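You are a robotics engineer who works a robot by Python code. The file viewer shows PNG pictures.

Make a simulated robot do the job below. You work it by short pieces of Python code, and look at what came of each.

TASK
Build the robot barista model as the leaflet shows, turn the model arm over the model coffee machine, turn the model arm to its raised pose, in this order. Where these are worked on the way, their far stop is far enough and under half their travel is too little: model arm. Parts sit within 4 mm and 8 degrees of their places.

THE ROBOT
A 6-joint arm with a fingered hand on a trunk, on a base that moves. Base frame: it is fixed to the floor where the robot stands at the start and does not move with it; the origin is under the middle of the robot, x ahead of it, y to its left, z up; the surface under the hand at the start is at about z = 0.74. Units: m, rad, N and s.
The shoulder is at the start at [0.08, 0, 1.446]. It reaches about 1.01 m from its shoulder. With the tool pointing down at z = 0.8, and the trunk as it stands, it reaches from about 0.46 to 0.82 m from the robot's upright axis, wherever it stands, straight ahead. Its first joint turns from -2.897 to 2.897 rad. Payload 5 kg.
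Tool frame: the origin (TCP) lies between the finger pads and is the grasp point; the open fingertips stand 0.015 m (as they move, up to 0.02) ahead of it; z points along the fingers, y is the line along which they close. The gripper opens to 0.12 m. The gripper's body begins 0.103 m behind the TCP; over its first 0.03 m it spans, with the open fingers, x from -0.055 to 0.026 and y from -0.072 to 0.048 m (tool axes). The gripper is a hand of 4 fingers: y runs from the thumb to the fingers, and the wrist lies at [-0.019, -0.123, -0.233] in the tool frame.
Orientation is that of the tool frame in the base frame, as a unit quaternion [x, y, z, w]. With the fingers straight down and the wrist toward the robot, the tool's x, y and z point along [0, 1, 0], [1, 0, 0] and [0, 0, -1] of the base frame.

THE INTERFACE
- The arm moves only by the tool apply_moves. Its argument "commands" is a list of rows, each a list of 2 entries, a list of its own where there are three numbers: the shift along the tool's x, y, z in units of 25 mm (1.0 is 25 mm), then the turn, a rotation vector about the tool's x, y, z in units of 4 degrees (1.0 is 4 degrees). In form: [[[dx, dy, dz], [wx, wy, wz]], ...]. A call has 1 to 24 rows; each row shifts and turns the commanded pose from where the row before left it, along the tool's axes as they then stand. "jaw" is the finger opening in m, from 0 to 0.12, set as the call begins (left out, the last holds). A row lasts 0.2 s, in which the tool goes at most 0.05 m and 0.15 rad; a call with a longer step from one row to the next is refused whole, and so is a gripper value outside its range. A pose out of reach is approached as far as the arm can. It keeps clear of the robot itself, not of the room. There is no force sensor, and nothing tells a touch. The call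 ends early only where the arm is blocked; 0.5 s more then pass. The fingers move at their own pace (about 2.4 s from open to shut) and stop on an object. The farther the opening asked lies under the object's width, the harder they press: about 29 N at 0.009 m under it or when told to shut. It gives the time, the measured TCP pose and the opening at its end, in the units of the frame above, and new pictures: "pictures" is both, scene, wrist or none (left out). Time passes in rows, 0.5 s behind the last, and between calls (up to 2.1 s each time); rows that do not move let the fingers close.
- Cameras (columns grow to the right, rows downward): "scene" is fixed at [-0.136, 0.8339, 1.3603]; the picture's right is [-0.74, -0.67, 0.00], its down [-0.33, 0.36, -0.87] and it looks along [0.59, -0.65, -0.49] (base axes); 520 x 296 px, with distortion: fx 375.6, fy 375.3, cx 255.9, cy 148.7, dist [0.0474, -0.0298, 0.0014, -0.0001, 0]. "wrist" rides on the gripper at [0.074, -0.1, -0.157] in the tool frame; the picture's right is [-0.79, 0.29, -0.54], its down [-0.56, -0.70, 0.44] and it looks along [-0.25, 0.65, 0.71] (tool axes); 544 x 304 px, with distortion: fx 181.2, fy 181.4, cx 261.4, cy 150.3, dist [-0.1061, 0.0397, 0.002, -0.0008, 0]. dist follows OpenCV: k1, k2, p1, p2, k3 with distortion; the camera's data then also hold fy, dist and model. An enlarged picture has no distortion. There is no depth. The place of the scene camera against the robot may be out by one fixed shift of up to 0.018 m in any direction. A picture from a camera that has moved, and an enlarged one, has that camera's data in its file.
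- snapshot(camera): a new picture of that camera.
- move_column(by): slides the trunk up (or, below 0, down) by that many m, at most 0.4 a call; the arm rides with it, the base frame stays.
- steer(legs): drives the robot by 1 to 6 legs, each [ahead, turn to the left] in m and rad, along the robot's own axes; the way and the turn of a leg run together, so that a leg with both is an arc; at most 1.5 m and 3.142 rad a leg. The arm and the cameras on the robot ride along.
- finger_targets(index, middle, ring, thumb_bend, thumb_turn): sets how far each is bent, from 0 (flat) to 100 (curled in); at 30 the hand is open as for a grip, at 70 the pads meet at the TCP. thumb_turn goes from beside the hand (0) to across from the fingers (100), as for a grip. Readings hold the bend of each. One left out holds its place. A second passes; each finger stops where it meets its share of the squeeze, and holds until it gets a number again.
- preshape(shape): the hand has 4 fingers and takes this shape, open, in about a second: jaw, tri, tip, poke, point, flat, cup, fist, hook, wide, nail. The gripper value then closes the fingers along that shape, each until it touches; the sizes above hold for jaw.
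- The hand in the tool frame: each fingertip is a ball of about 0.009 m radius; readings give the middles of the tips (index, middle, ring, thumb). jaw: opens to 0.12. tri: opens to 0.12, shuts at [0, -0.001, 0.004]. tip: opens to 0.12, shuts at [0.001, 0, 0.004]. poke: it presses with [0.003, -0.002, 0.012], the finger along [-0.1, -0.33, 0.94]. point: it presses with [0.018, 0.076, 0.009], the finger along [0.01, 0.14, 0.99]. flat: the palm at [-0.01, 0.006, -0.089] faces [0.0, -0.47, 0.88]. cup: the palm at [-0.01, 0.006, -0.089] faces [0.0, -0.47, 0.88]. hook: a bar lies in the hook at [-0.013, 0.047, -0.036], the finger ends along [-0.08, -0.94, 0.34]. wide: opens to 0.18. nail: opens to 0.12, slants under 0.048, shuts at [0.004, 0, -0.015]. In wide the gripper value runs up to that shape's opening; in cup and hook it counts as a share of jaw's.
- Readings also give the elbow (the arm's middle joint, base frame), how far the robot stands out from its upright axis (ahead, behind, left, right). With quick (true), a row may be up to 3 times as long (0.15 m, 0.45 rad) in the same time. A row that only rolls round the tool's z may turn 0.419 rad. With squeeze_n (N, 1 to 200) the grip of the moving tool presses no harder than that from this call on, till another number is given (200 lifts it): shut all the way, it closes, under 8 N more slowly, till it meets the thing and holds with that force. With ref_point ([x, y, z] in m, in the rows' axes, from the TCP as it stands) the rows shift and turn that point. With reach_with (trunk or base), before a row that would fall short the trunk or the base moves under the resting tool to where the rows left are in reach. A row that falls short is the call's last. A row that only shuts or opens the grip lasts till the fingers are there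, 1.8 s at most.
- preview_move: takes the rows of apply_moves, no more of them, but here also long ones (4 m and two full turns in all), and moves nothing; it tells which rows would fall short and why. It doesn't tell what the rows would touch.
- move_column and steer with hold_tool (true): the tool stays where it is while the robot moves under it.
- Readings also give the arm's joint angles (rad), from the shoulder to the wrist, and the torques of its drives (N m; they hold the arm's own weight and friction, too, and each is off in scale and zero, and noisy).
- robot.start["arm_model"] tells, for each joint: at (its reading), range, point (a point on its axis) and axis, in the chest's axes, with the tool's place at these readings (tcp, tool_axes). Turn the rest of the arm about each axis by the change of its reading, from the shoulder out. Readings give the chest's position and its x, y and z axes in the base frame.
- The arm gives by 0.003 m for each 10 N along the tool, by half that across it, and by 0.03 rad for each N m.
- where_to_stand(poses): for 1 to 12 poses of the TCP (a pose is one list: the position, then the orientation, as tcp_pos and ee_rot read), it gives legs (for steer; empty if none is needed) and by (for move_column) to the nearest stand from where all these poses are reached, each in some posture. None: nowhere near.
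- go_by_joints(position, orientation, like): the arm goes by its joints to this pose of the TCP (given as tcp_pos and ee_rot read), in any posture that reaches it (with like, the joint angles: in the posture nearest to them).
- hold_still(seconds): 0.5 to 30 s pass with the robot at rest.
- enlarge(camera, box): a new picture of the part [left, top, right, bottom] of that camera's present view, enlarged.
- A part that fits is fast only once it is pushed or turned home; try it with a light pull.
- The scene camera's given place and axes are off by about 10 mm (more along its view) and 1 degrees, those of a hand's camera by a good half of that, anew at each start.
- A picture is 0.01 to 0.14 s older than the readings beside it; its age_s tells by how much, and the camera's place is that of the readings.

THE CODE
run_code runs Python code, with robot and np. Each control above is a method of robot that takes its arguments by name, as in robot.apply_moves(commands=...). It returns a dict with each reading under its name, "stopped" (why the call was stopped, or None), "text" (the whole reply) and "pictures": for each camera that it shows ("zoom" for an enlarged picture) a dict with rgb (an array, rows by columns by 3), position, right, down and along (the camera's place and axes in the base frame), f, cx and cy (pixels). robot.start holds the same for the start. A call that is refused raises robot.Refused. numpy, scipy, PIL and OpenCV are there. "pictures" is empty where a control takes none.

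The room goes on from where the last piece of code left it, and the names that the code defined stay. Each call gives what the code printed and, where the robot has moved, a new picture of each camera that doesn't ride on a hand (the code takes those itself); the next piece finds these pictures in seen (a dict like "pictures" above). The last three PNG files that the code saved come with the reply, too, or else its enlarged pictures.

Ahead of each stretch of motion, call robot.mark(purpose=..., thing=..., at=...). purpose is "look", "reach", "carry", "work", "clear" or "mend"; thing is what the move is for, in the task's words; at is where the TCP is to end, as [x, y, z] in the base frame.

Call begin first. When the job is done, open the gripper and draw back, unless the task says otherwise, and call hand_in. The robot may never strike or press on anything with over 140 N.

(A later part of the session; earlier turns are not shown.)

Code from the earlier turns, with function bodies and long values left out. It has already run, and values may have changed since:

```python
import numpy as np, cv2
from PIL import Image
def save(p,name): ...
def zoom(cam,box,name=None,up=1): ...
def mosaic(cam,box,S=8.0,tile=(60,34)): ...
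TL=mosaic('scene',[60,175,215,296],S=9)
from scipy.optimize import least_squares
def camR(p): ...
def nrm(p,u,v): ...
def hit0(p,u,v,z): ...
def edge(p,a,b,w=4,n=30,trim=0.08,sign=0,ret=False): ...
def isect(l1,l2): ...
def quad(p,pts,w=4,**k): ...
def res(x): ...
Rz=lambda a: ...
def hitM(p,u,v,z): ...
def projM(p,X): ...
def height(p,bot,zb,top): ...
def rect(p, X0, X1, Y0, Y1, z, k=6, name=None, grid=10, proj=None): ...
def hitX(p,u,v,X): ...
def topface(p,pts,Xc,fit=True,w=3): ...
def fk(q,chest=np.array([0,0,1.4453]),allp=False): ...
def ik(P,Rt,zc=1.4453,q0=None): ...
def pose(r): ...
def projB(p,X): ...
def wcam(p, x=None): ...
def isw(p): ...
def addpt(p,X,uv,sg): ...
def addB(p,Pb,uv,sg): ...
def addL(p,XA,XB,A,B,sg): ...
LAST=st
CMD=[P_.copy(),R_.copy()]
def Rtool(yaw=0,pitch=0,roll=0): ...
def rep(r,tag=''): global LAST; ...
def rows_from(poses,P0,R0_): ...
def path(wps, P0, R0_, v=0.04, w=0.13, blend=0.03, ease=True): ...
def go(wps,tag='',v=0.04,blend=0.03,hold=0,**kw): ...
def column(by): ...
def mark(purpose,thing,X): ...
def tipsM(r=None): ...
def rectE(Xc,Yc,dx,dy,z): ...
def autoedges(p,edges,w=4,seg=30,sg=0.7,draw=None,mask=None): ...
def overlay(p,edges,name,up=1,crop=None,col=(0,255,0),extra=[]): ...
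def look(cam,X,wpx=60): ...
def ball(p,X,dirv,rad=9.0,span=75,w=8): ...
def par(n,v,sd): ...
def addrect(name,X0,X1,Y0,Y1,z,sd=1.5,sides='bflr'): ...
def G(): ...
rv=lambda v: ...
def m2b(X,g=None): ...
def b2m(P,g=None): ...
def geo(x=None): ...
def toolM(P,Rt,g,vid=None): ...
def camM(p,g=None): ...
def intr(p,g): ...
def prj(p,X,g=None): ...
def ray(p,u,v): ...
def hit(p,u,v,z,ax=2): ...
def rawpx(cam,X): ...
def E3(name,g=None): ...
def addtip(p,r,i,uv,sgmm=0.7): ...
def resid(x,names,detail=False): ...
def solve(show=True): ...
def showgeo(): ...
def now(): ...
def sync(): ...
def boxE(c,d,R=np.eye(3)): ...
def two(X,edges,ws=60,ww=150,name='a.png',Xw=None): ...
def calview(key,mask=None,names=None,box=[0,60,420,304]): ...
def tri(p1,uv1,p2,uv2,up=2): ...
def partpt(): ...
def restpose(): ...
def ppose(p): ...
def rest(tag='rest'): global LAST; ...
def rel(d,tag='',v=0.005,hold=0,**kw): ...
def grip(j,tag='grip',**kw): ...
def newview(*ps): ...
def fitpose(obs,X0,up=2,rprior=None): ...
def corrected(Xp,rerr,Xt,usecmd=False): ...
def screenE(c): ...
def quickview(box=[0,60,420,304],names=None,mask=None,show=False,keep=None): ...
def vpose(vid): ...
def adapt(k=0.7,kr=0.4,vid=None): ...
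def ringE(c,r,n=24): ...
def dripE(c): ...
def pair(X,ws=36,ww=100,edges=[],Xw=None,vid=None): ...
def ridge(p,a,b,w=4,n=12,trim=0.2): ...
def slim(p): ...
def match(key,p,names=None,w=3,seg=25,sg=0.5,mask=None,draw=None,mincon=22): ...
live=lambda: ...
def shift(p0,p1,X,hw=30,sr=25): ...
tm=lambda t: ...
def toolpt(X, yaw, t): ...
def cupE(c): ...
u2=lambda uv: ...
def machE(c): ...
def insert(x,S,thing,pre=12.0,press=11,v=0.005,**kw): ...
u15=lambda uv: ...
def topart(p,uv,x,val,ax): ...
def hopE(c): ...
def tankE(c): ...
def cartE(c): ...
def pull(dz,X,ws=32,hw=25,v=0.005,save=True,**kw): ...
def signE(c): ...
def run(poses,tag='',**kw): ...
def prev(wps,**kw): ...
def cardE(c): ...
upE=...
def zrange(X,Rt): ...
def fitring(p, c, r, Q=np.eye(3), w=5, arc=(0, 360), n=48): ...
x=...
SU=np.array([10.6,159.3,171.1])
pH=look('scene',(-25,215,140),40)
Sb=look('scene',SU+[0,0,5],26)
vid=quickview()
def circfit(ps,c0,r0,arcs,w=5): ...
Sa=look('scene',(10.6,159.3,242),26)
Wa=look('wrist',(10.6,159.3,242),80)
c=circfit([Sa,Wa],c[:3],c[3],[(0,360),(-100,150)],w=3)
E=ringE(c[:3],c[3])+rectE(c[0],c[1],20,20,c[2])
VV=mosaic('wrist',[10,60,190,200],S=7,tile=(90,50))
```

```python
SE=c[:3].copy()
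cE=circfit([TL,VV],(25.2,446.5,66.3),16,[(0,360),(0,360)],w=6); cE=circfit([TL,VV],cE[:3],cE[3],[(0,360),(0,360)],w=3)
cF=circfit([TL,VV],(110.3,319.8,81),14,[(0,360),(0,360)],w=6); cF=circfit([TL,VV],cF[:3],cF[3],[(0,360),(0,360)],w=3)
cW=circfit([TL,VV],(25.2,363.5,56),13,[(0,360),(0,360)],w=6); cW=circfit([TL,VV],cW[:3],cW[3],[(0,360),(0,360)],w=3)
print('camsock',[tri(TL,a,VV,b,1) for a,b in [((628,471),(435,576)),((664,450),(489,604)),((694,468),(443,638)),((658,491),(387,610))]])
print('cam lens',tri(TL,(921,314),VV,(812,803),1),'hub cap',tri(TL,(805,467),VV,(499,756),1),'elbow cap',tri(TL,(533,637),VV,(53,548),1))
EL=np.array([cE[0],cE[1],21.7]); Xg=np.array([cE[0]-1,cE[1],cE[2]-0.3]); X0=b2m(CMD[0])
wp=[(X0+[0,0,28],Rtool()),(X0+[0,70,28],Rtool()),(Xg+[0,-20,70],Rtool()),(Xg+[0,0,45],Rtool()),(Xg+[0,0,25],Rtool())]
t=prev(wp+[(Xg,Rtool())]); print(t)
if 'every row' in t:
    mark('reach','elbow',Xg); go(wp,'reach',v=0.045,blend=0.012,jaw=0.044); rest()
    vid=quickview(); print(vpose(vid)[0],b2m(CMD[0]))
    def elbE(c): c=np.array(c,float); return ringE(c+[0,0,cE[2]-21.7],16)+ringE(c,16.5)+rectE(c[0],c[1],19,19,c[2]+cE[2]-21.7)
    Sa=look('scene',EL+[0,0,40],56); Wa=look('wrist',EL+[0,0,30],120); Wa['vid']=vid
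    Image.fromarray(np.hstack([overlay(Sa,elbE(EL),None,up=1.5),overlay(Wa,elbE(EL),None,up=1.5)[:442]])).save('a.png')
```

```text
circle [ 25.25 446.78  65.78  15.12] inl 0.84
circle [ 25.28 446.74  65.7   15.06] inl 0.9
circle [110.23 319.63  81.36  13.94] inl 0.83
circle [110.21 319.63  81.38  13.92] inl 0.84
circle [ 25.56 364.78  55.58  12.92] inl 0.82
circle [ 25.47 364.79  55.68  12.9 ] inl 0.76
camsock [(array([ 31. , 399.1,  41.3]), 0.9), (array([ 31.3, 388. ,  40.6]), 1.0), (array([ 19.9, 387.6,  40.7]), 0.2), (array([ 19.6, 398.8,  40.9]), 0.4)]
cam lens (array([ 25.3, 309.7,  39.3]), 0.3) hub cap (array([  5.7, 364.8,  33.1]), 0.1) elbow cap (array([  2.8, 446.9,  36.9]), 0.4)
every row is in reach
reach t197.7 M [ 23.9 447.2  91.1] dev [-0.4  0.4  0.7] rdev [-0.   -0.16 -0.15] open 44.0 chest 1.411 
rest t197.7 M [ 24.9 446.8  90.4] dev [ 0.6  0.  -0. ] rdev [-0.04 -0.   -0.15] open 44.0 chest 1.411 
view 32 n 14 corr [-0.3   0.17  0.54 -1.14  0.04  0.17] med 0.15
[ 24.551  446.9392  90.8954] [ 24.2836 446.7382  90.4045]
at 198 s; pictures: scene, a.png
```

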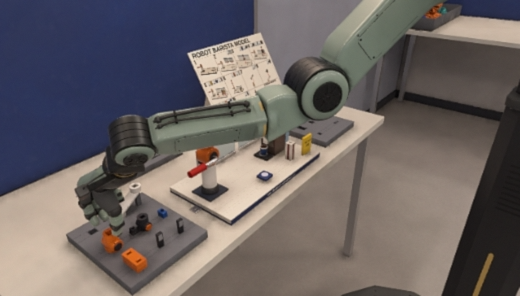

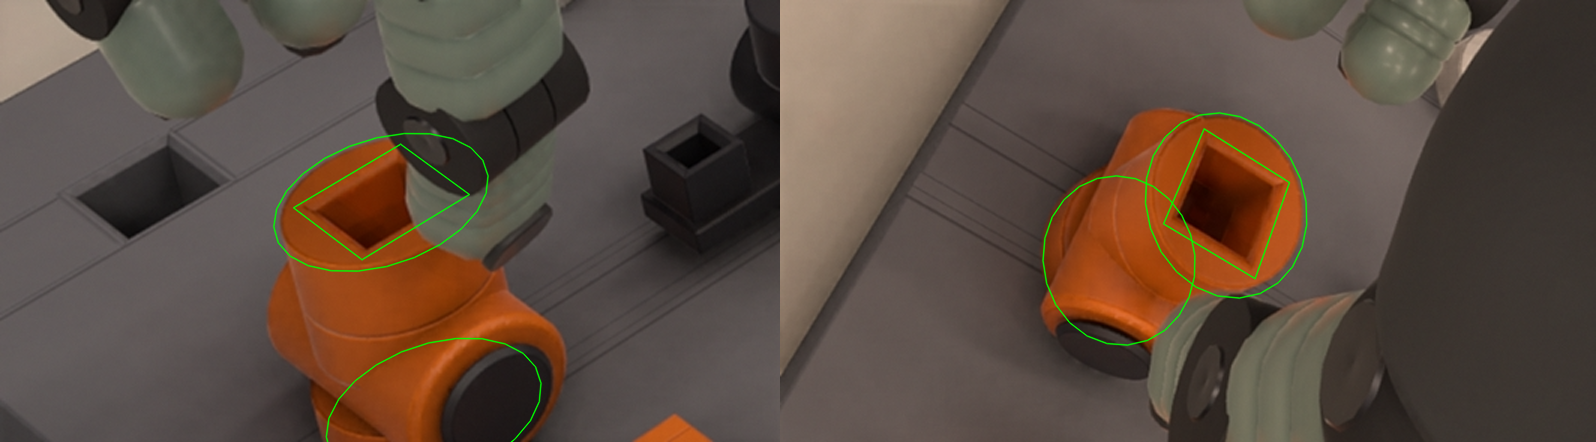

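```python
adapt(0.85,0.5,vid); Xg=np.array([cE[0]-1,cE[1],65.0])
go([(Xg,Rtool())],'down',v=0.013)
grip(0.0,'close',squeeze_n=20); rest()
Xg=b2m(CMD[0]); Rg=CMD[1].copy(); off=Xg-EL
mark('carry','elbow',SE+off)
wp=[(Xg+[0,-5,60],Rg),(SE+off+[5,70,30],Rg),(SE+off+[0,0,28],Rg),(SE+off+[0,0,21],Rg)]
t=prev(wp+[(SE+off-[0,0,10],Rg)]); print(t)
ps=path([(m2b(Xg+[0,0,18]),Rg)],*CMD,v=0.009,ease=False)+path([(m2b(X),R_) for X,R_ in wp],m2b(Xg+[0,0,18]),Rg,v=0.04,blend=0.012)
if 'every row' in t:
    run(ps,'carry'); rest(); print(LAST['fingertips'])
    vid=quickview()
    Sa,Wa=pair(SE+[0,0,32],ws=60,ww=120,vid=vid,edges=[])
```

```text
down t198.8 M [ 26.1 447.7  64.8] dev [ 1.9  1.  -0.2] rdev [-0.   -0.16 -0.15] open 44.0 chest 1.411 
close t200.3 M [ 26.1 447.6  65.1] dev [1.9 0.9 0.1] rdev [-0.   -0.16 -0.15] open 20.7 chest 1.411 
   tips [[11.4, 19.3, 5.3], [-10.8, 18.9, 4.1], [-0.2, -23.4, 3.9]] [63.0, 63.0, 95.0, 62.0, 100.0]
rest t200.3 M [ 27.7 446.9  64.3] dev [ 3.5  0.2 -0.7] rdev [ 0.11 -0.16 -0.09] open 20.7 chest 1.411 
every row is in reach
carry t203.6 M [  8.4 159.9 307.2] dev [-0.5 -0.1 -0. ] rdev [-0.   -0.16 -0.15] open 18.7 chest 1.411 
rest t203.6 M [  8.3 160.1 305.5] dev [-0.6  0.1 -1.7] rdev [ 0.1  -0.03 -0.17] open 18.7 chest 1.411 
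[[0.0111, 0.0179, 0.0049], [-0.0118, 0.0181, 0.0051], [-0.0331, -0.0056, -0.0784], [0.0009, -0.0213, 0.0041]]
view 33 n 114 corr [-0.34 -0.27  0.75  0.38 -3.87  1.16] med 0.16
at 204 s; pictures: scene, a.png, b.png
```

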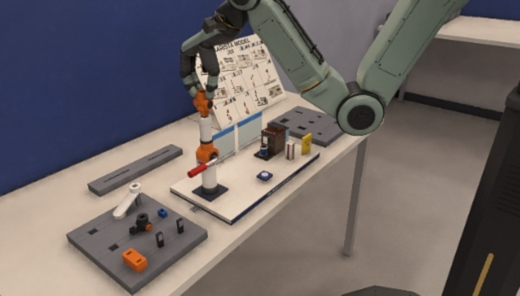

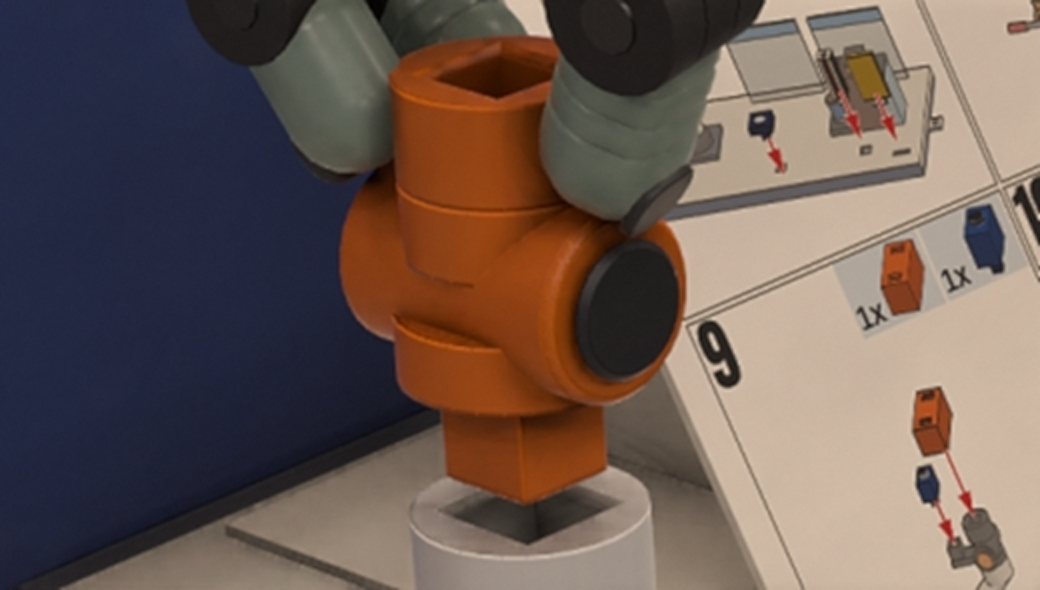

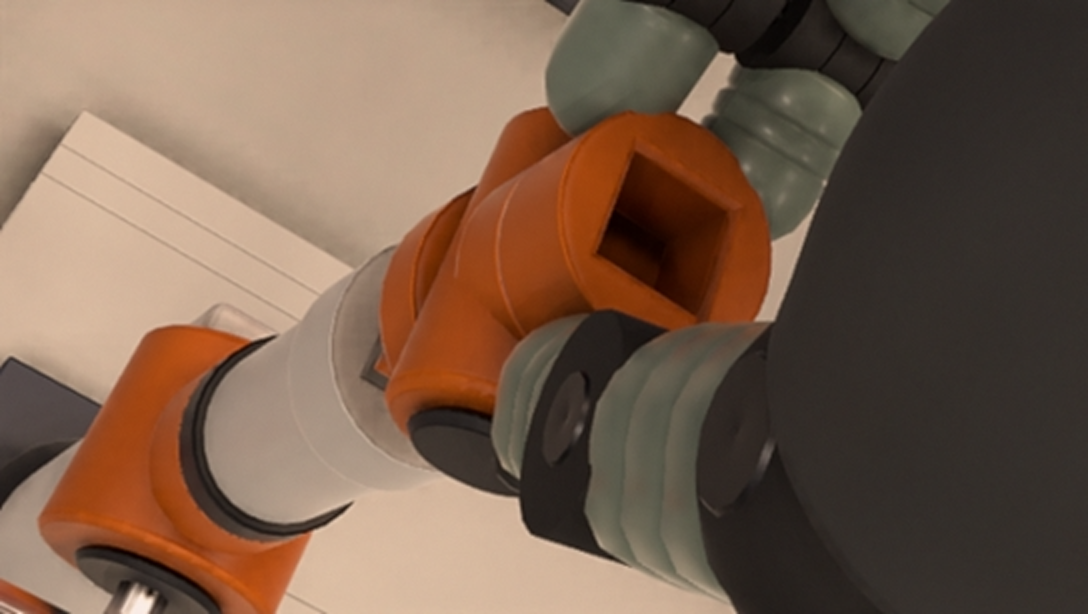

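```python
print('peg FL',tri(Sa,(527,504),Wa,(375,369)),'sock FL',tri(Sa,(529,546),Wa,(360,378)))
x=fitpose([(Sa,(497,72),(0,0,44)),(Wa,(665,227),(0,0,44)),(Sa,(630,309),(-22.5,0,15.2)),(Wa,(472,449),(-22.5,0,15.2)),(Sa,(447,473),(8,8,-15)),(Sa,(527,504),(-8,8,-15)),(Sa,(607,465),(-8,-8,-15)),(Wa,(375,369),(-8,8,-15)),(Wa,(635,151),(7.3,7.3,42.3)),(Wa,(728,211),(7.3,-7.3,42.3)),(Wa,(596,254),(-7.3,7.3,42.3))],SE+[0,0,20])
if np.abs(x[:2]-SE[:2]).max()<5 and np.abs(x[3:]).max()<5:
    pH=look('scene',(-25,215,140),40)
    insert(x,SE,'elbow',pre=17.5,press=8)
    print('handle',shift(pH,look('scene',(-25,215,140),40),(-25,225,140),hw=50))
    Sg,Wg=two(SE+[0,0,20],elbE(SE),ws=50,ww=120)
```

```text
peg FL (array([ -0. , 169.8, 249.7]), 0.0) sock FL (array([  0.5, 169.4, 243. ]), 0.2)
pose [  8.07 161.56 264.74   0.64   0.4   -1.06] res [ 0.2 -0.2  0.5  0.1 -0.4 -0.2  1.3  0.4 -0.   0.1 -0.2 -0.2  0.3  0.4  0.  -0.2 -0.3 -0.2 -0.2  0.3 -0.6 -0.2]
press t205.7 M [  8.8 160.1 285. ] dev [-1.6  1.2  7.5] rdev [ 0.46 -0.56  0.02] open 19.1 chest 1.410 
  tq [0.71, 11.25, -0.15, 2.45, -0.52, 0.06, 0.02] [[11.7, 18.6, 3.5], [-10.6, 17.1, 5.1], [0.9, -22.3, 5.0]]
rest t205.7 M [ 10.2 158.3 284. ] dev [-0.2 -0.5  6.5] rdev [ 0.32 -0.4   0.17] open 19.1 chest 1.410 
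  expected seat TCP z 285.5
handle rise 0.01 mm (px -0.1 -0.1, ncc 1.00)
at 206 s; pictures: scene, a.png
```

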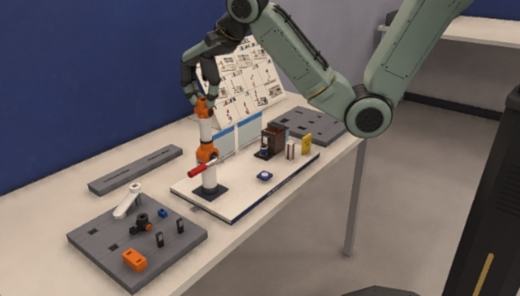

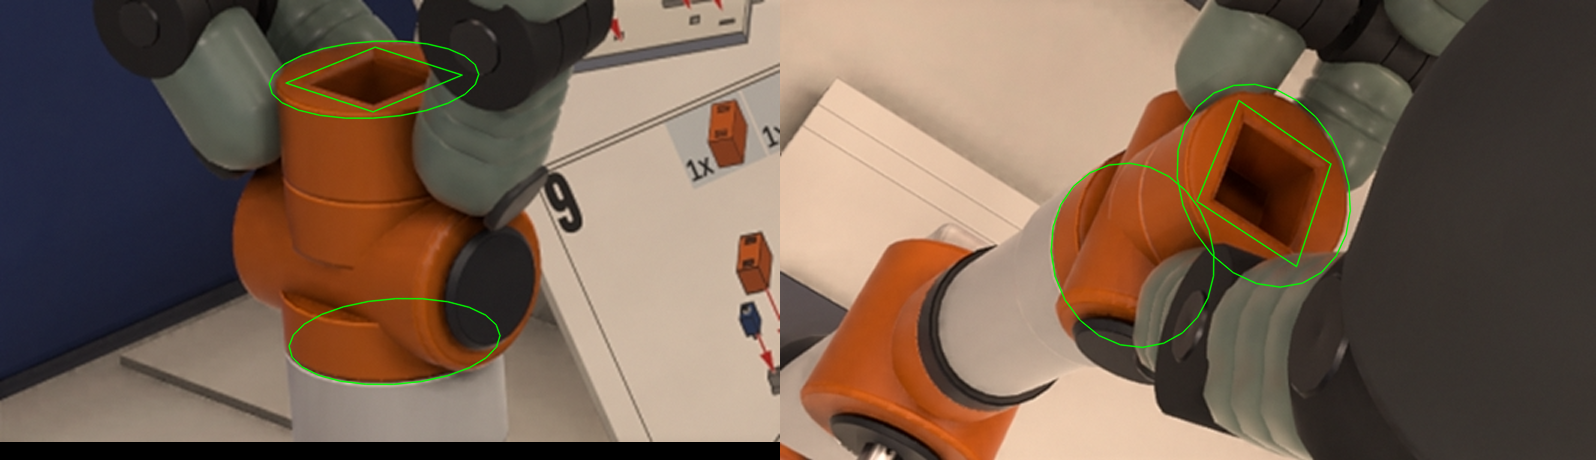

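```python
ok=pull(9.9,SE+[-12,12,5],ws=30,hw=30,v=0.006)
def axis_from(p,e1,e2):
    C,_=camM(p); ns=[]
    for a,b in (e1,e2):
        A,B,sd,n=edge(p,a,b,w=5); nn=np.cross(ray(p,*A)[1],ray(p,*B)[1]); ns.append(nn/np.linalg.norm(nn))
    m=(ns[0]+ns[1]); m/=np.linalg.norm(m)
    pts=[np.array([110.2,Y,C[2]-(m[0]*(110.2-C[0])+m[1]*(Y-C[1]))/m[2]]) for Y in (374.6,347,319.6)]
    print([q.round(1) for q in pts],'r',abs(ns[0]@(pts[1]-C)).round(2))
axis_from(TL,((510,305),(625,152)),((603,322),(680,212))); axis_from(VV,((830,401),(960,428)),((850,500),(970,525)))
cL=circfit([TL],(110.2,374.6,21.7),14,[(100,250)],w=4)
q0=np.array(LAST['joint angles'])
for rl in (20,-20):
    print(rl,(geo()[0].T@Rtool(0,0,rl))[:,0].round(2),zrange((110,363,42),Rtool(0,0,rl)),zrange((10,149,335),Rtool(0,0,rl)))
```

```text
pull t206.7 M [  9.6 159.2 286.4] dev [-0.8  0.4 -1. ] rdev [-0.1  -0.14  0.17] open 18.8 chest 1.410 
   tq [1.47, 19.94, 0.91, 6.57, -1.31, 1.44, 0.15] tips [[11.7, 18.6, 3.5], [-10.9, 18.0, 5.3], [0.9, -22.3, 5.0]]
rest t206.7 M [ 10.8 158.3 285.4] dev [ 0.3 -0.5 -2. ] rdev [ 0.03 -0.09  0.17] open 18.8 chest 1.410 
rise 0.00 mm (px 0.0 -0.0, ncc 1.00)
[array([110.2, 374.6,  31.3]), array([110.2, 347. ,  49.5]), array([110.2, 319.6,  67.5])] r 11.12
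[array([110.2, 374.6,  31.7]), array([110.2, 347. ,  49.7]), array([110.2, 319.6,  67.6])] r 12.18
circle [-616.    736.12  621.22    0.  ] inl 1.0
20 [0.   0.94 0.34] (np.float64(1.24), np.float64(1.48)) (np.float64(1.38), np.float64(1.56))
-20 [ 0.    0.94 -0.34] (np.float64(1.24), np.float64(1.32)) (np.float64(1.44), np.float64(1.56))
at 207 s; pictures: scene, a.png
```

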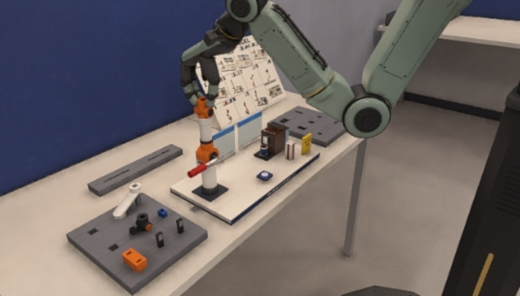

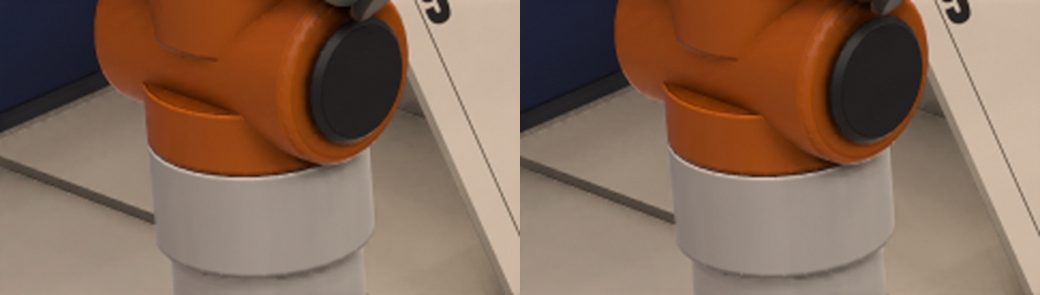

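```python
mark('clear','elbow',b2m(CMD[0])+[0,0,24])
grip(0.040,'open',squeeze_n=200); rest(); vid=quickview(); print(vpose(vid)[0],b2m(CMD[0])); adapt(0.8,0.5,vid)
Sa=look('scene',(10,160,287),26); Wa=look('wrist',(10,160,287),80); Wa['vid']=vid
c=circfit([Sa,Wa],(10,160,287),15,[(0,360),(-100,150)],w=6); c=circfit([Sa,Wa],c[:3],c[3],[(0,360),(-100,150)],w=3); SF=c[:3].copy()
E=ringE(c[:3],c[3])+rectE(c[0],c[1],18,18,c[2])
Image.fromarray(np.hstack([overlay(Sa,E,None,up=1),overlay(Wa,E,None,up=1)[:295]])).save('b.png')
FO=np.array([110.2,374.6,21.7]); Rf=Rtool(0,0,-20); Xg=np.array([109.9,358.5,42.1])-geo()[0].T@Rf@[0,0,3.8]; X0=b2m(CMD[0]); print(Xg)
mark('reach','forearm',Xg)
wp=[(X0+[0,0,24],Rtool()),(X0+[20,70,22],Rtool(0,0,-5)),(Xg+[0,0,145],Rf)]
t=prev(wp); print(t)
if 'every row' in t:
    go(wp,'reach',v=0.045,blend=0.01,jaw=0.036); column(-0.10); rest(); vid=quickview(); print(vpose(vid)[0],b2m(CMD[0])); adapt(0.85,0.5,vid)
    print(prev([(Xg,Rf)]))
    def foreE(c): c=np.array(c,float); return ringE(c+[0,-55,59.7],14)+ringE(c,14)+rectE(c[0],c[1]-55,15,15,c[2]+59.7)+[(c+[0,0,10],c+[0,-55,46])]
    Sa=look('scene',FO+[0,-20,50],66); Wa=look('wrist',FO+[0,-20,30],130); Wa['vid']=vid
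    Image.fromarray(np.hstack([overlay(Sa,foreE(FO),None,up=1.5),overlay(Wa,foreE(FO),None,up=1.5)[:442]])).save('a.png')
```

```text
open t208.4 M [ 12.2 158.3 285.9] dev [ 1.8 -0.5 -1.5] rdev [ 0.14 -0.23  0.17] open 40.5 chest 1.410 
   tips [[12.2, 29.1, 4.6], [-11.4, 29.3, 4.2], [0.0, -30.0, 4.3]] [56.0, 57.0, 95.0, 57.0, 100.0]
rest t208.4 M [ 11.9 158.5 286. ] dev [ 1.5 -0.4 -1.4] rdev [ 0.16 -0.1   0.08] open 40.5 chest 1.410 
view 34 n 108 corr [-1.3  -0.46  0.22 -1.15 -1.56 -0.1 ] med 0.13
[ 10.5694 158.0041 286.2524] [ 10.4034 158.8199 287.3821]
circle [  9.85 159.97 287.02  15.13] inl 0.75
circle [  9.88 159.93 286.97  15.12] inl 0.78
[109.9    359.7997  45.6708]
every row is in reach
reach t210.7 M [109.9 360.7 189.9] dev [ 0.   0.9 -0.8] rdev [-0.27  0.33 -0.16] open 37.0 chest 1.410 
col t212.4 M [111.2 360.5  91.4] dev [1.3 0.7 0.7] rdev [-0.04  0.24 -0.14] open 37.0 chest 1.310 
rest t212.4 M [111.  359.4  92.3] dev [ 1.1 -0.4  1.7] rdev [ 0.05  0.27 -0.07] open 37.0 chest 1.310 
view 35 n 22 corr [ 0.85 -0.21 -1.02 -0.1  -0.38  0.77] med 0.18
[111.8382 359.2064  91.3145] [109.9    359.7997  90.6708]
every row is in reach
at 212 s; pictures: scene, b.png, a.png
```

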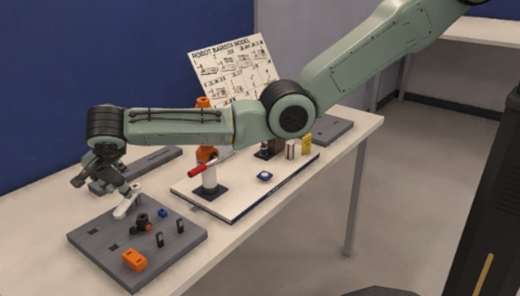

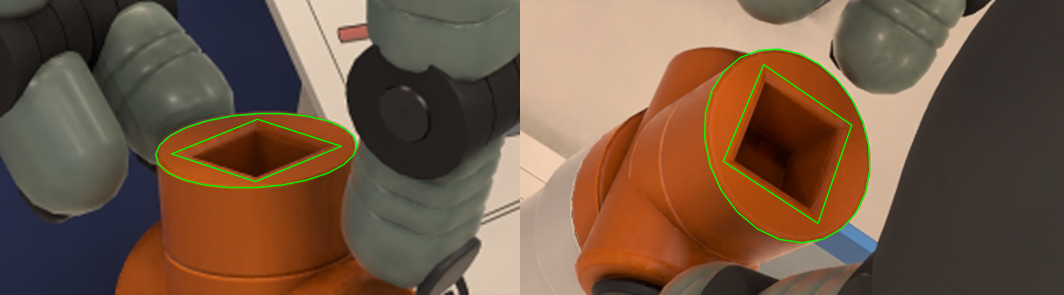

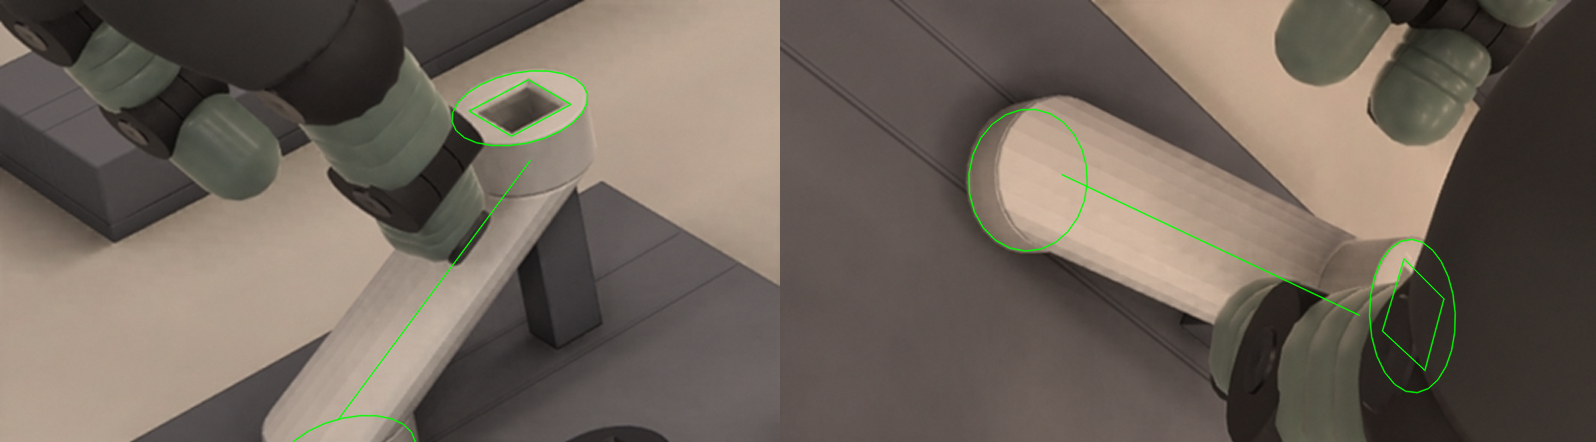

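```python
go([(Xg,Rf)],'down',v=0.015); print(LAST['joint torques'])
grip(0.0,'close',squeeze_n=22); rest()
Xg=b2m(CMD[0]); Rg=CMD[1].copy(); off=Xg-FO
mark('carry','forearm',SF+off)
rel((0,0,22),'lift',v=0.008)
Sg,Wg=two(FO+[0,-20,45],foreE(FO+[0,0,22]),ws=70,ww=140)
```

```text
down t213.9 M [109.5 362.2  45.1] dev [-0.4  2.4 -0.6] rdev [-0.04  0.24 -0.14] open 37.0 chest 1.310 
[-0.17, 33.65, 0.37, 7.17, -1.41, 0.51, 0.16]
close t215.0 M [109.8 362.1  44.6] dev [-0.1  2.3 -1.1] rdev [-0.02  0.23 -0.22] open 27.1 chest 1.310 
   tips [[10.7, 20.7, 4.5], [-12.7, 21.5, 3.5], [-0.1, -23.6, 3.7]] [62.0, 63.0, 96.0, 60.0, 100.0]
rest t215.0 M [111.  360.7  44. ] dev [ 1.1  0.9 -1.7] rdev [ 0.05  0.35 -0.16] open 27.1 chest 1.310 
lift t216.1 M [109.4 360.3  66.2] dev [-0.5  0.5 -1.5] rdev [-0.02  0.23 -0.22] open 23.2 chest 1.310 
   tq [-0.97, 34.03, 0.12, 7.3, -1.59, 0.34, 0.13] tips [[12.4, 19.8, 5.0], [-10.8, 20.1, 3.1], [-0.2, -21.4, 3.3]]
rest t216.1 M [109.6 359.8  67.3] dev [-0.3 -0.  -0.4] rdev [ 0.05  0.3  -0.22] open 23.2 chest 1.310
at 216 s; pictures: scene, a.png
```

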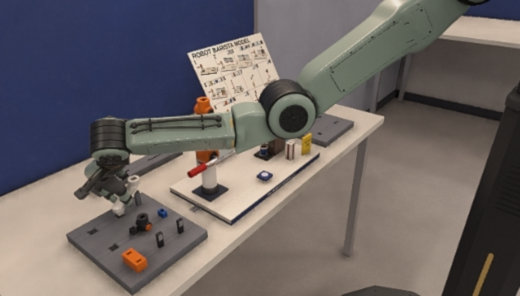

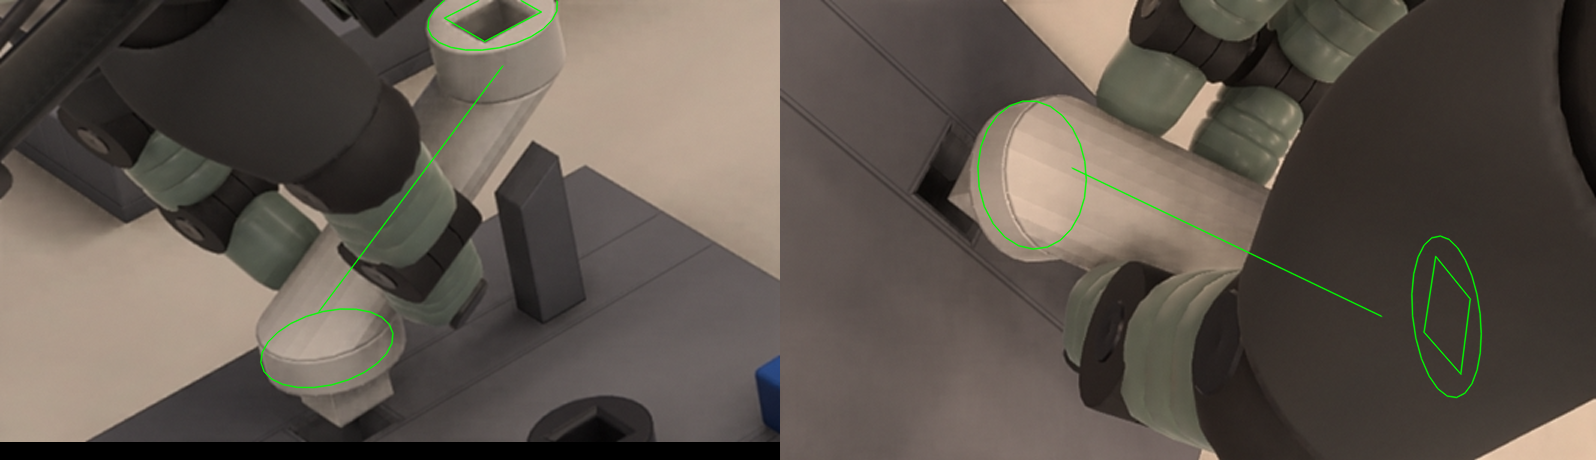

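```python
column(0.20)
wp=[(SF+off+[20,100,34],Rg),(SF+off+[0,0,30],Rg),(SF+off+[0,0,21],Rg)]
t=prev(wp+[(SF+off-[0,0,10],Rg)]); print(t)
if 'every row' in t:
    go(wp,'carry',v=0.04,blend=0.012); rest(); print(LAST['fingertips'])
    vid=quickview()
    Sa,Wa=pair(SF+[0,-22,40],ws=72,ww=110,vid=vid,edges=[],Xw=SF+[0,0,20])
```

```text
col t219.2 M [108.6 361.  266.7] dev [-1.3  1.2 -1. ] rdev [-0.04  0.24 -0.14] open 23.2 chest 1.511 
every row is in reach
carry t221.3 M [  8.8 147.2 332.3] dev [-0.7  2.1  0.4] rdev [-0.21 -0.23 -0.06] open 22.7 chest 1.510 
rest t221.3 M [ 11.1 145.7 332.1] dev [1.5 0.5 0.1] rdev [-0.17 -0.11  0.01] open 22.7 chest 1.510 
[[0.0124, 0.0198, 0.005], [-0.0108, 0.0201, 0.0031], [-0.0327, -0.0063, -0.0784], [-0.0002, -0.0214, 0.0033]]
view 36 n 117 corr [-0.7   0.21  0.7   1.34  1.47  0.45] med 0.15
at 221 s; pictures: scene, a.png, b.png
```

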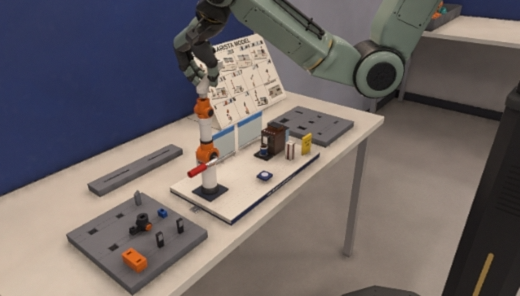

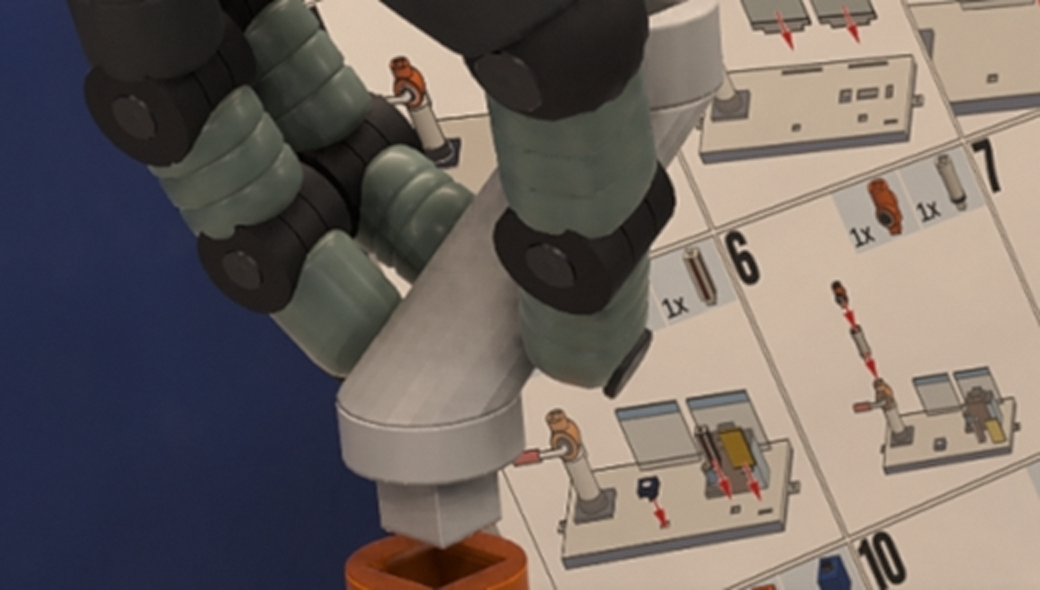

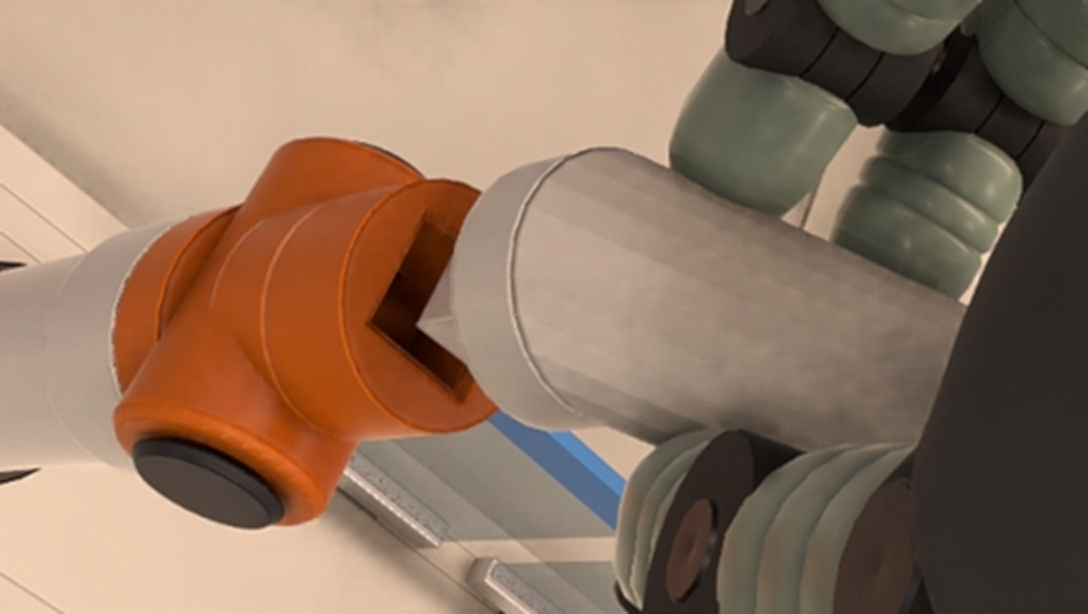

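```python
Sb=look('scene',SF+[0,-30,52],60); overlay(Sb,[],'a.png',up=2)
Sc=look('scene',SF+[0,0,12],30); overlay(Sc,[],'b.png',up=2)
```

```text
at 221 s; pictures: a.png, b.png
```

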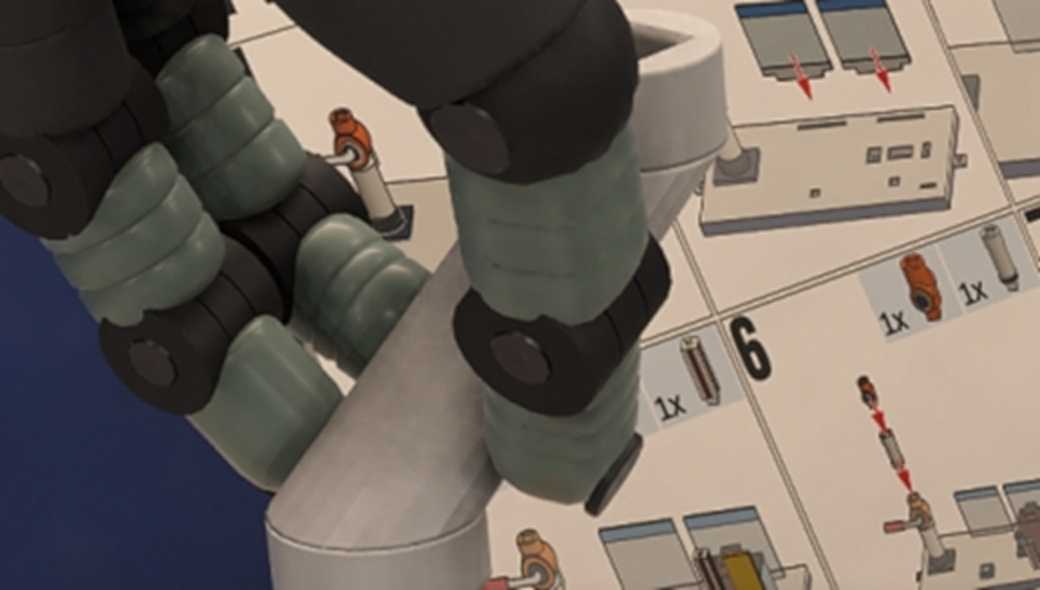

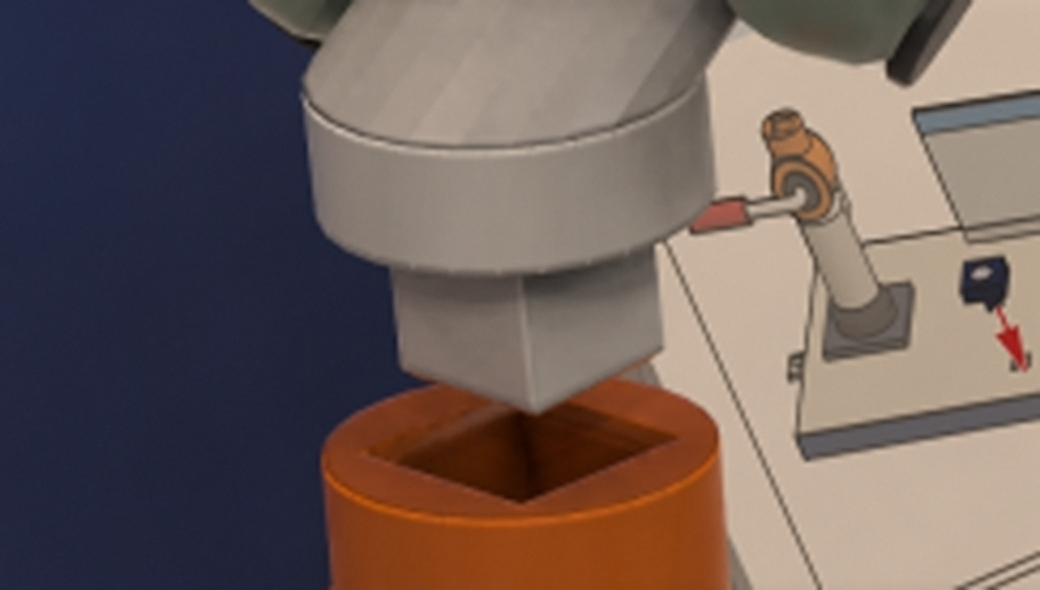

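```python
def fitgen(X0,pts=[],circ=[],cyl=[],free={},show=True):
    # pts (p,uv,X(g)); circ (p,uvs,c(g),r(g)); cyl (p,uvs,A,B,r(g)); free: name->(value,sd)
    fn=list(free)
    def f(x):
        g=dict(zip(fn,x[6:])); ev=lambda v:np.array(v(g) if callable(v) else v,float); Q=rv(np.radians(x[3:6])); out=[]
        for p,uv,X in pts:
            Y=x[:3]+Q@ev(X); out+=list((prj(p,Y)[0]-u2(uv))/p['f']*np.linalg.norm(Y-camM(p)[0]))
        for p,uvs,c_,r_ in circ:
            a=np.linspace(0,2*np.pi,361); P=prj(p,x[:3]+(ev(c_)+ev(r_)*np.stack([np.cos(a),np.sin(a),0*a],1))@Q.T); k=np.linalg.norm(x[:3]-camM(p)[0])/p['f']
            for uv in uvs:
                q=u2(uv); i=np.argmin(np.linalg.norm(P[:-1]-q,axis=1)); t=P[i+1]-P[i]; t/=np.linalg.norm(t); out.append(((q-P[i])[0]*t[1]-(q-P[i])[1]*t[0])*k)
        for p,uvs,A,B,r_ in cyl:
            A_=x[:3]+Q@ev(A); ax=Q@(ev(B)-ev(A))
            for uv in uvs:
                C,d=ray(p,*u2(uv)); n=np.cross(d,ax); n/=np.linalg.norm(n); out.append(abs((A_-C)@n)-float(ev(r_)))
        out+=[(g[k]-free[k][0])/free[k][1]*0.3 for k in fn]
        return np.array(out)
    so=least_squares(f,np.r_[X0,0,0,0,[free[k][0] for k in fn]],loss='soft_l1',f_scale=0.4,diff_step=1e-4,x_scale=1.0)
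    if show: print('pose',so.x[:6].round(2),dict(zip(fn,so.x[6:].round(2))),'res',so.fun.round(1))
    return so.x[:6]
print('pegFL',tri(Sc,(537,415),Wa,(416,324)),'sockFL',tri(Sc,(522,503),Wa,(368,323)))
pg=lambda sx,sy:(lambda g:(sx*g['h'],sy*g['h'],-g['L']))
x=fitgen(SF+[0.5,0.5,21],pts=[(Sc,(537,415),pg(-1,1)),(Wa,(416,324),pg(-1,1)),(Sc,(401,370),pg(1,1)),(Sc,(663,349),pg(-1,-1)),(Sb,(694,38),(-7.7,-55-7.7,59.7))],
 circ=[(Sc,[(330,238),(400,268),(470,275),(560,268),(660,240),(705,208)],(0,0,0),lambda g:g['r']),(Sc,[(320,112),(400,143),(470,148),(560,141),(650,117),(695,85)],lambda g:(0,0,g['hc']),lambda g:g['r']-0.3),
       (Wa,[(481,194),(457,240),(452,300),(463,355),(485,392),(530,424)],(0,0,0),lambda g:g['r']),(Wa,[(560,160),(525,205),(511,260),(514,320),(535,368),(570,408)],lambda g:(0,0,g['hc']),lambda g:g['r']-0.3),
       (Sb,[(640,9),(690,15),(722,38),(695,62),(650,72)],(0,-55,59.7),14)],
 cyl=[(Sb,[(300,461),(380,348),(440,264)],(0,0,10),(0,-55,46),lambda g:g['rt']),(Wa,[(640,156),(780,215),(940,292)],(0,0,10),(0,-55,46),lambda g:g['rt2']),(Sb,[(722,60),(726,130)],(0,-55,0),(0,-55,1),14)],
 free={'h':(7,0.5),'L':(14,2),'r':(15,1),'hc':(9,2),'rt':(11.5,1),'rt2':(12.3,1)})
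Q=rv(np.radians(x[3:])); print('peg',x[:3]+Q@[0,0,-14]); E=[(x[:3]+Q@a,x[:3]+Q@b) for a,b in foreE((0,0,0))+boxE((0,0,-7),(14,14,14))]
Image.fromarray(np.hstack([overlay(Sa,E,None,up=1.5),overlay(Wa,E,None,up=1.5)[:442]])).save('a.png')
```

```text
pegFL (array([  3.8, 164.4, 292.5]), 1.0) sockFL (array([  3.4, 166.6, 286.3]), 0.4)
pose [ 10.82 158.22 306.84  -2.66  -0.95   1.11] {'h': np.float64(7.06), 'L': np.float64(13.84), 'r': np.float64(15.5), 'hc': np.float64(9.69), 'rt': np.float64(11.21), 'rt2': np.float64(13.65)} res [-0.6 -0.   0.2  0.3 -0.5  0.  -0.2  0.2  0.5 -0.1  0.4  0.  -0.1 -0.1 -0.1 -0.1  0.6  0.2  0.2  0.  -0.3 -0.3 -0.2 -0.2  0.1  0.   0.2  0.7 -0.4 -0.2 -0.1
 -0.2  0.1  0.2 -0.  -0.1 -0.2 -0.2  0.1  0.2 -0.  -0.2 -0.   0.4 -0.1  0.  -0.1  0.  -0.   0.1  0.1 -0.1  0.4]
peg [ 11.055  157.5739 292.8615]
at 221 s; pictures: a.png
```

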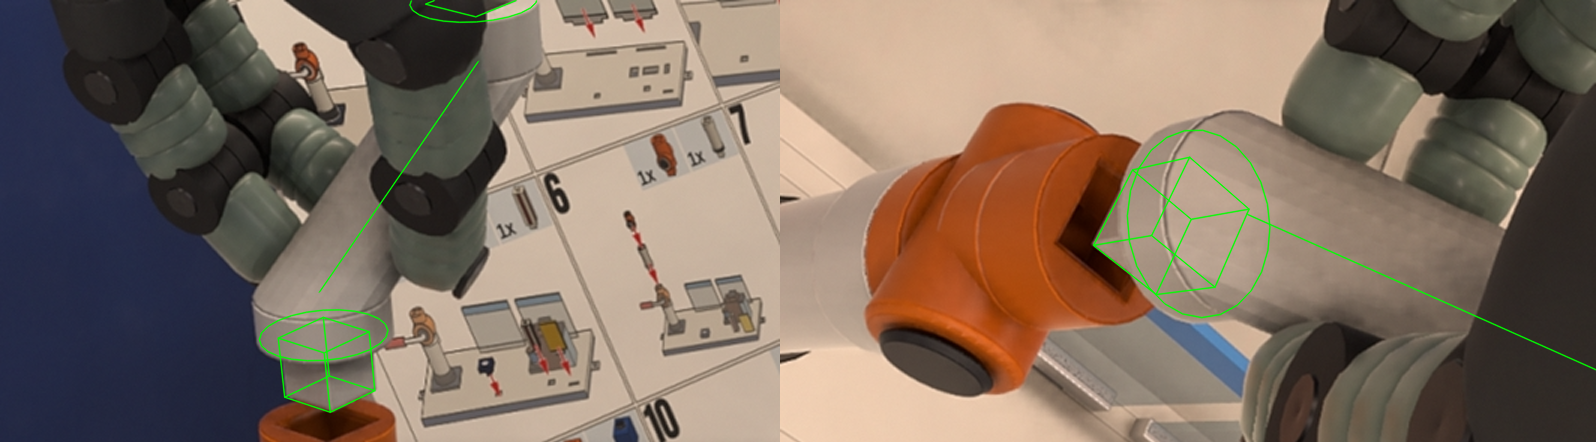

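```python
pH=look('scene',(-25,215,140),40)
insert(x,SF,'forearm',pre=16.5,press=7.5)
print('handle',shift(pH,look('scene',(-25,215,140),40),(-25,225,140),hw=50))
Sg,Wg=two(SF+[0,-15,22],foreE(SF),ws=66,ww=110,Xw=SF+[0,0,5])
```

```text
press t223.1 M [ 10.1 146.3 310.4] dev [1.3 0.5 6.5] rdev [-0.06 -0.47 -0.08] open 23.5 chest 1.510 
  tq [-2.75, 10.74, 0.37, 2.5, 1.27, -0.2, 0.12] [[12.4, 19.8, 5.0], [-10.8, 20.1, 3.1], [-1.0, -22.2, 2.7]]
rest t223.1 M [ 11.6 145.4 310.2] dev [ 2.9 -0.3  6.3] rdev [ 0.07 -0.5  -0.13] open 23.5 chest 1.510 
  expected seat TCP z 311.4
handle rise -0.07 mm (px 0.4 0.3, ncc 1.00)
at 223 s; pictures: scene, a.png
```

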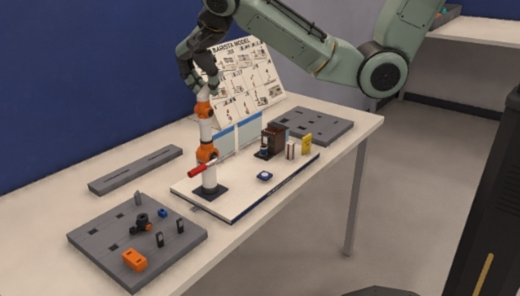

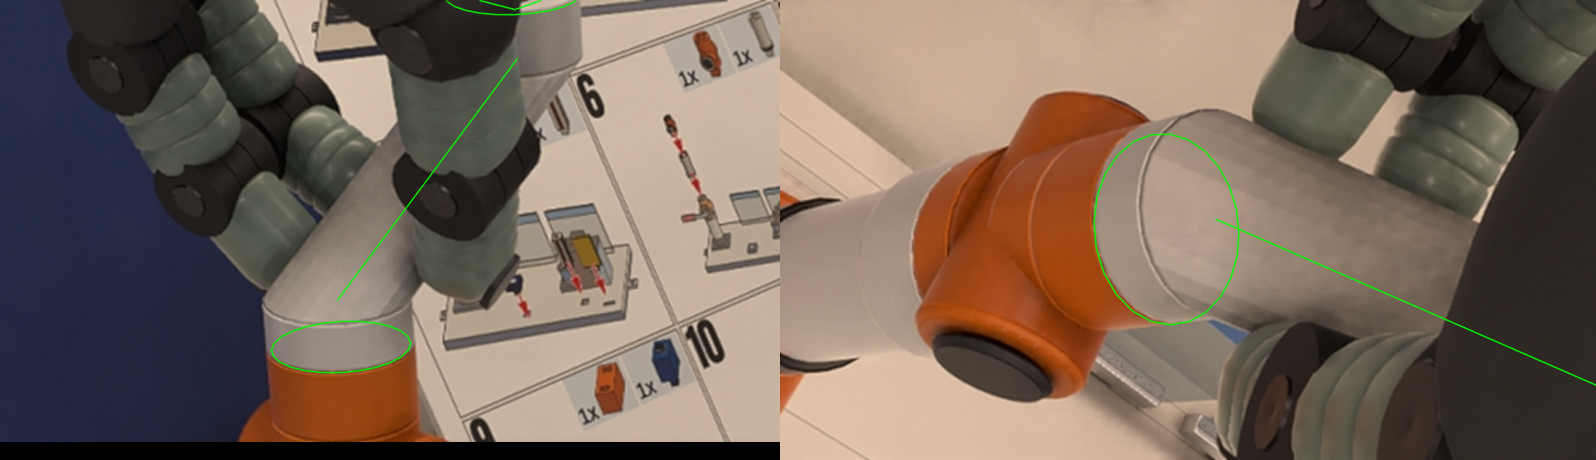

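```python
ok=pull(8.4,SF+[-12,12,4],ws=30,hw=30,v=0.006)
if ok:
    mark('clear','forearm',b2m(CMD[0])+[0,25,50])
    grip(0.036,'open',squeeze_n=200); adapt(0.5,0.3); X0=b2m(CMD[0])
    WR=np.array([25.45,364.8,21.7]); Xg=np.array([24.3,364.8,55.6])
    wp=[(X0+[0,14,34],CMD[1]),(X0+[5,60,45],Rtool(0,0,-10))]
    go(wp,'up',v=0.03,blend=0.01); rest(); vid=quickview()
    Sa=look('scene',(10,105,347),26); Wa=look('wrist',(10,105,347),80); Wa['vid']=vid
    E=ringE((9.9,105.5,346.8),14)
    Image.fromarray(np.hstack([overlay(Sa,E,None,up=1.5),overlay(Wa,E,None,up=1.5)[:442]])).save('b.png')
```

```text
pull t224.0 M [  9.9 146.5 310.9] dev [ 1.1  0.8 -1.4] rdev [-0.2  -0.12  0.03] open 23.4 chest 1.511 
   tq [-1.07, 19.04, 0.39, 7.39, -0.55, 0.56, 0.08] tips [[12.4, 19.8, 5.0], [-11.5, 20.3, 3.9], [0.1, -21.9, 3.1]]
rest t224.0 M [ 10.5 144.9 312.1] dev [ 1.7 -0.8 -0.3] rdev [-0.17  0.    0.04] open 23.4 chest 1.511 
rise -0.04 mm (px 0.7 0.2, ncc 1.00)
open t225.5 M [  8.9 146.1 312.6] dev [0.1 0.4 0.3] rdev [-0.29 -0.03  0.1 ] open 38.1 chest 1.512 
   tips [[10.7, 26.5, 5.1], [-10.4, 26.8, 4.7], [-0.1, -28.4, 3.3]] [58.0, 58.0, 96.0, 57.0, 100.0]
up t226.8 M [ 14.4 205.3 356.1] dev [ 0.6 -0.6 -1.4] rdev [-0.15  0.03 -0.3 ] open 38.0 chest 1.512 
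rest t226.8 M [ 14.7 204.2 356.1] dev [ 0.9 -1.7 -1.4] rdev [-0.08  0.09 -0.23] open 38.0 chest 1.512 
view 37 n 124 corr [-0.76  1.27 -0.38 -1.2  -0.68  0.4 ] med 0.16
at 227 s; pictures: scene, a.png, b.png
```

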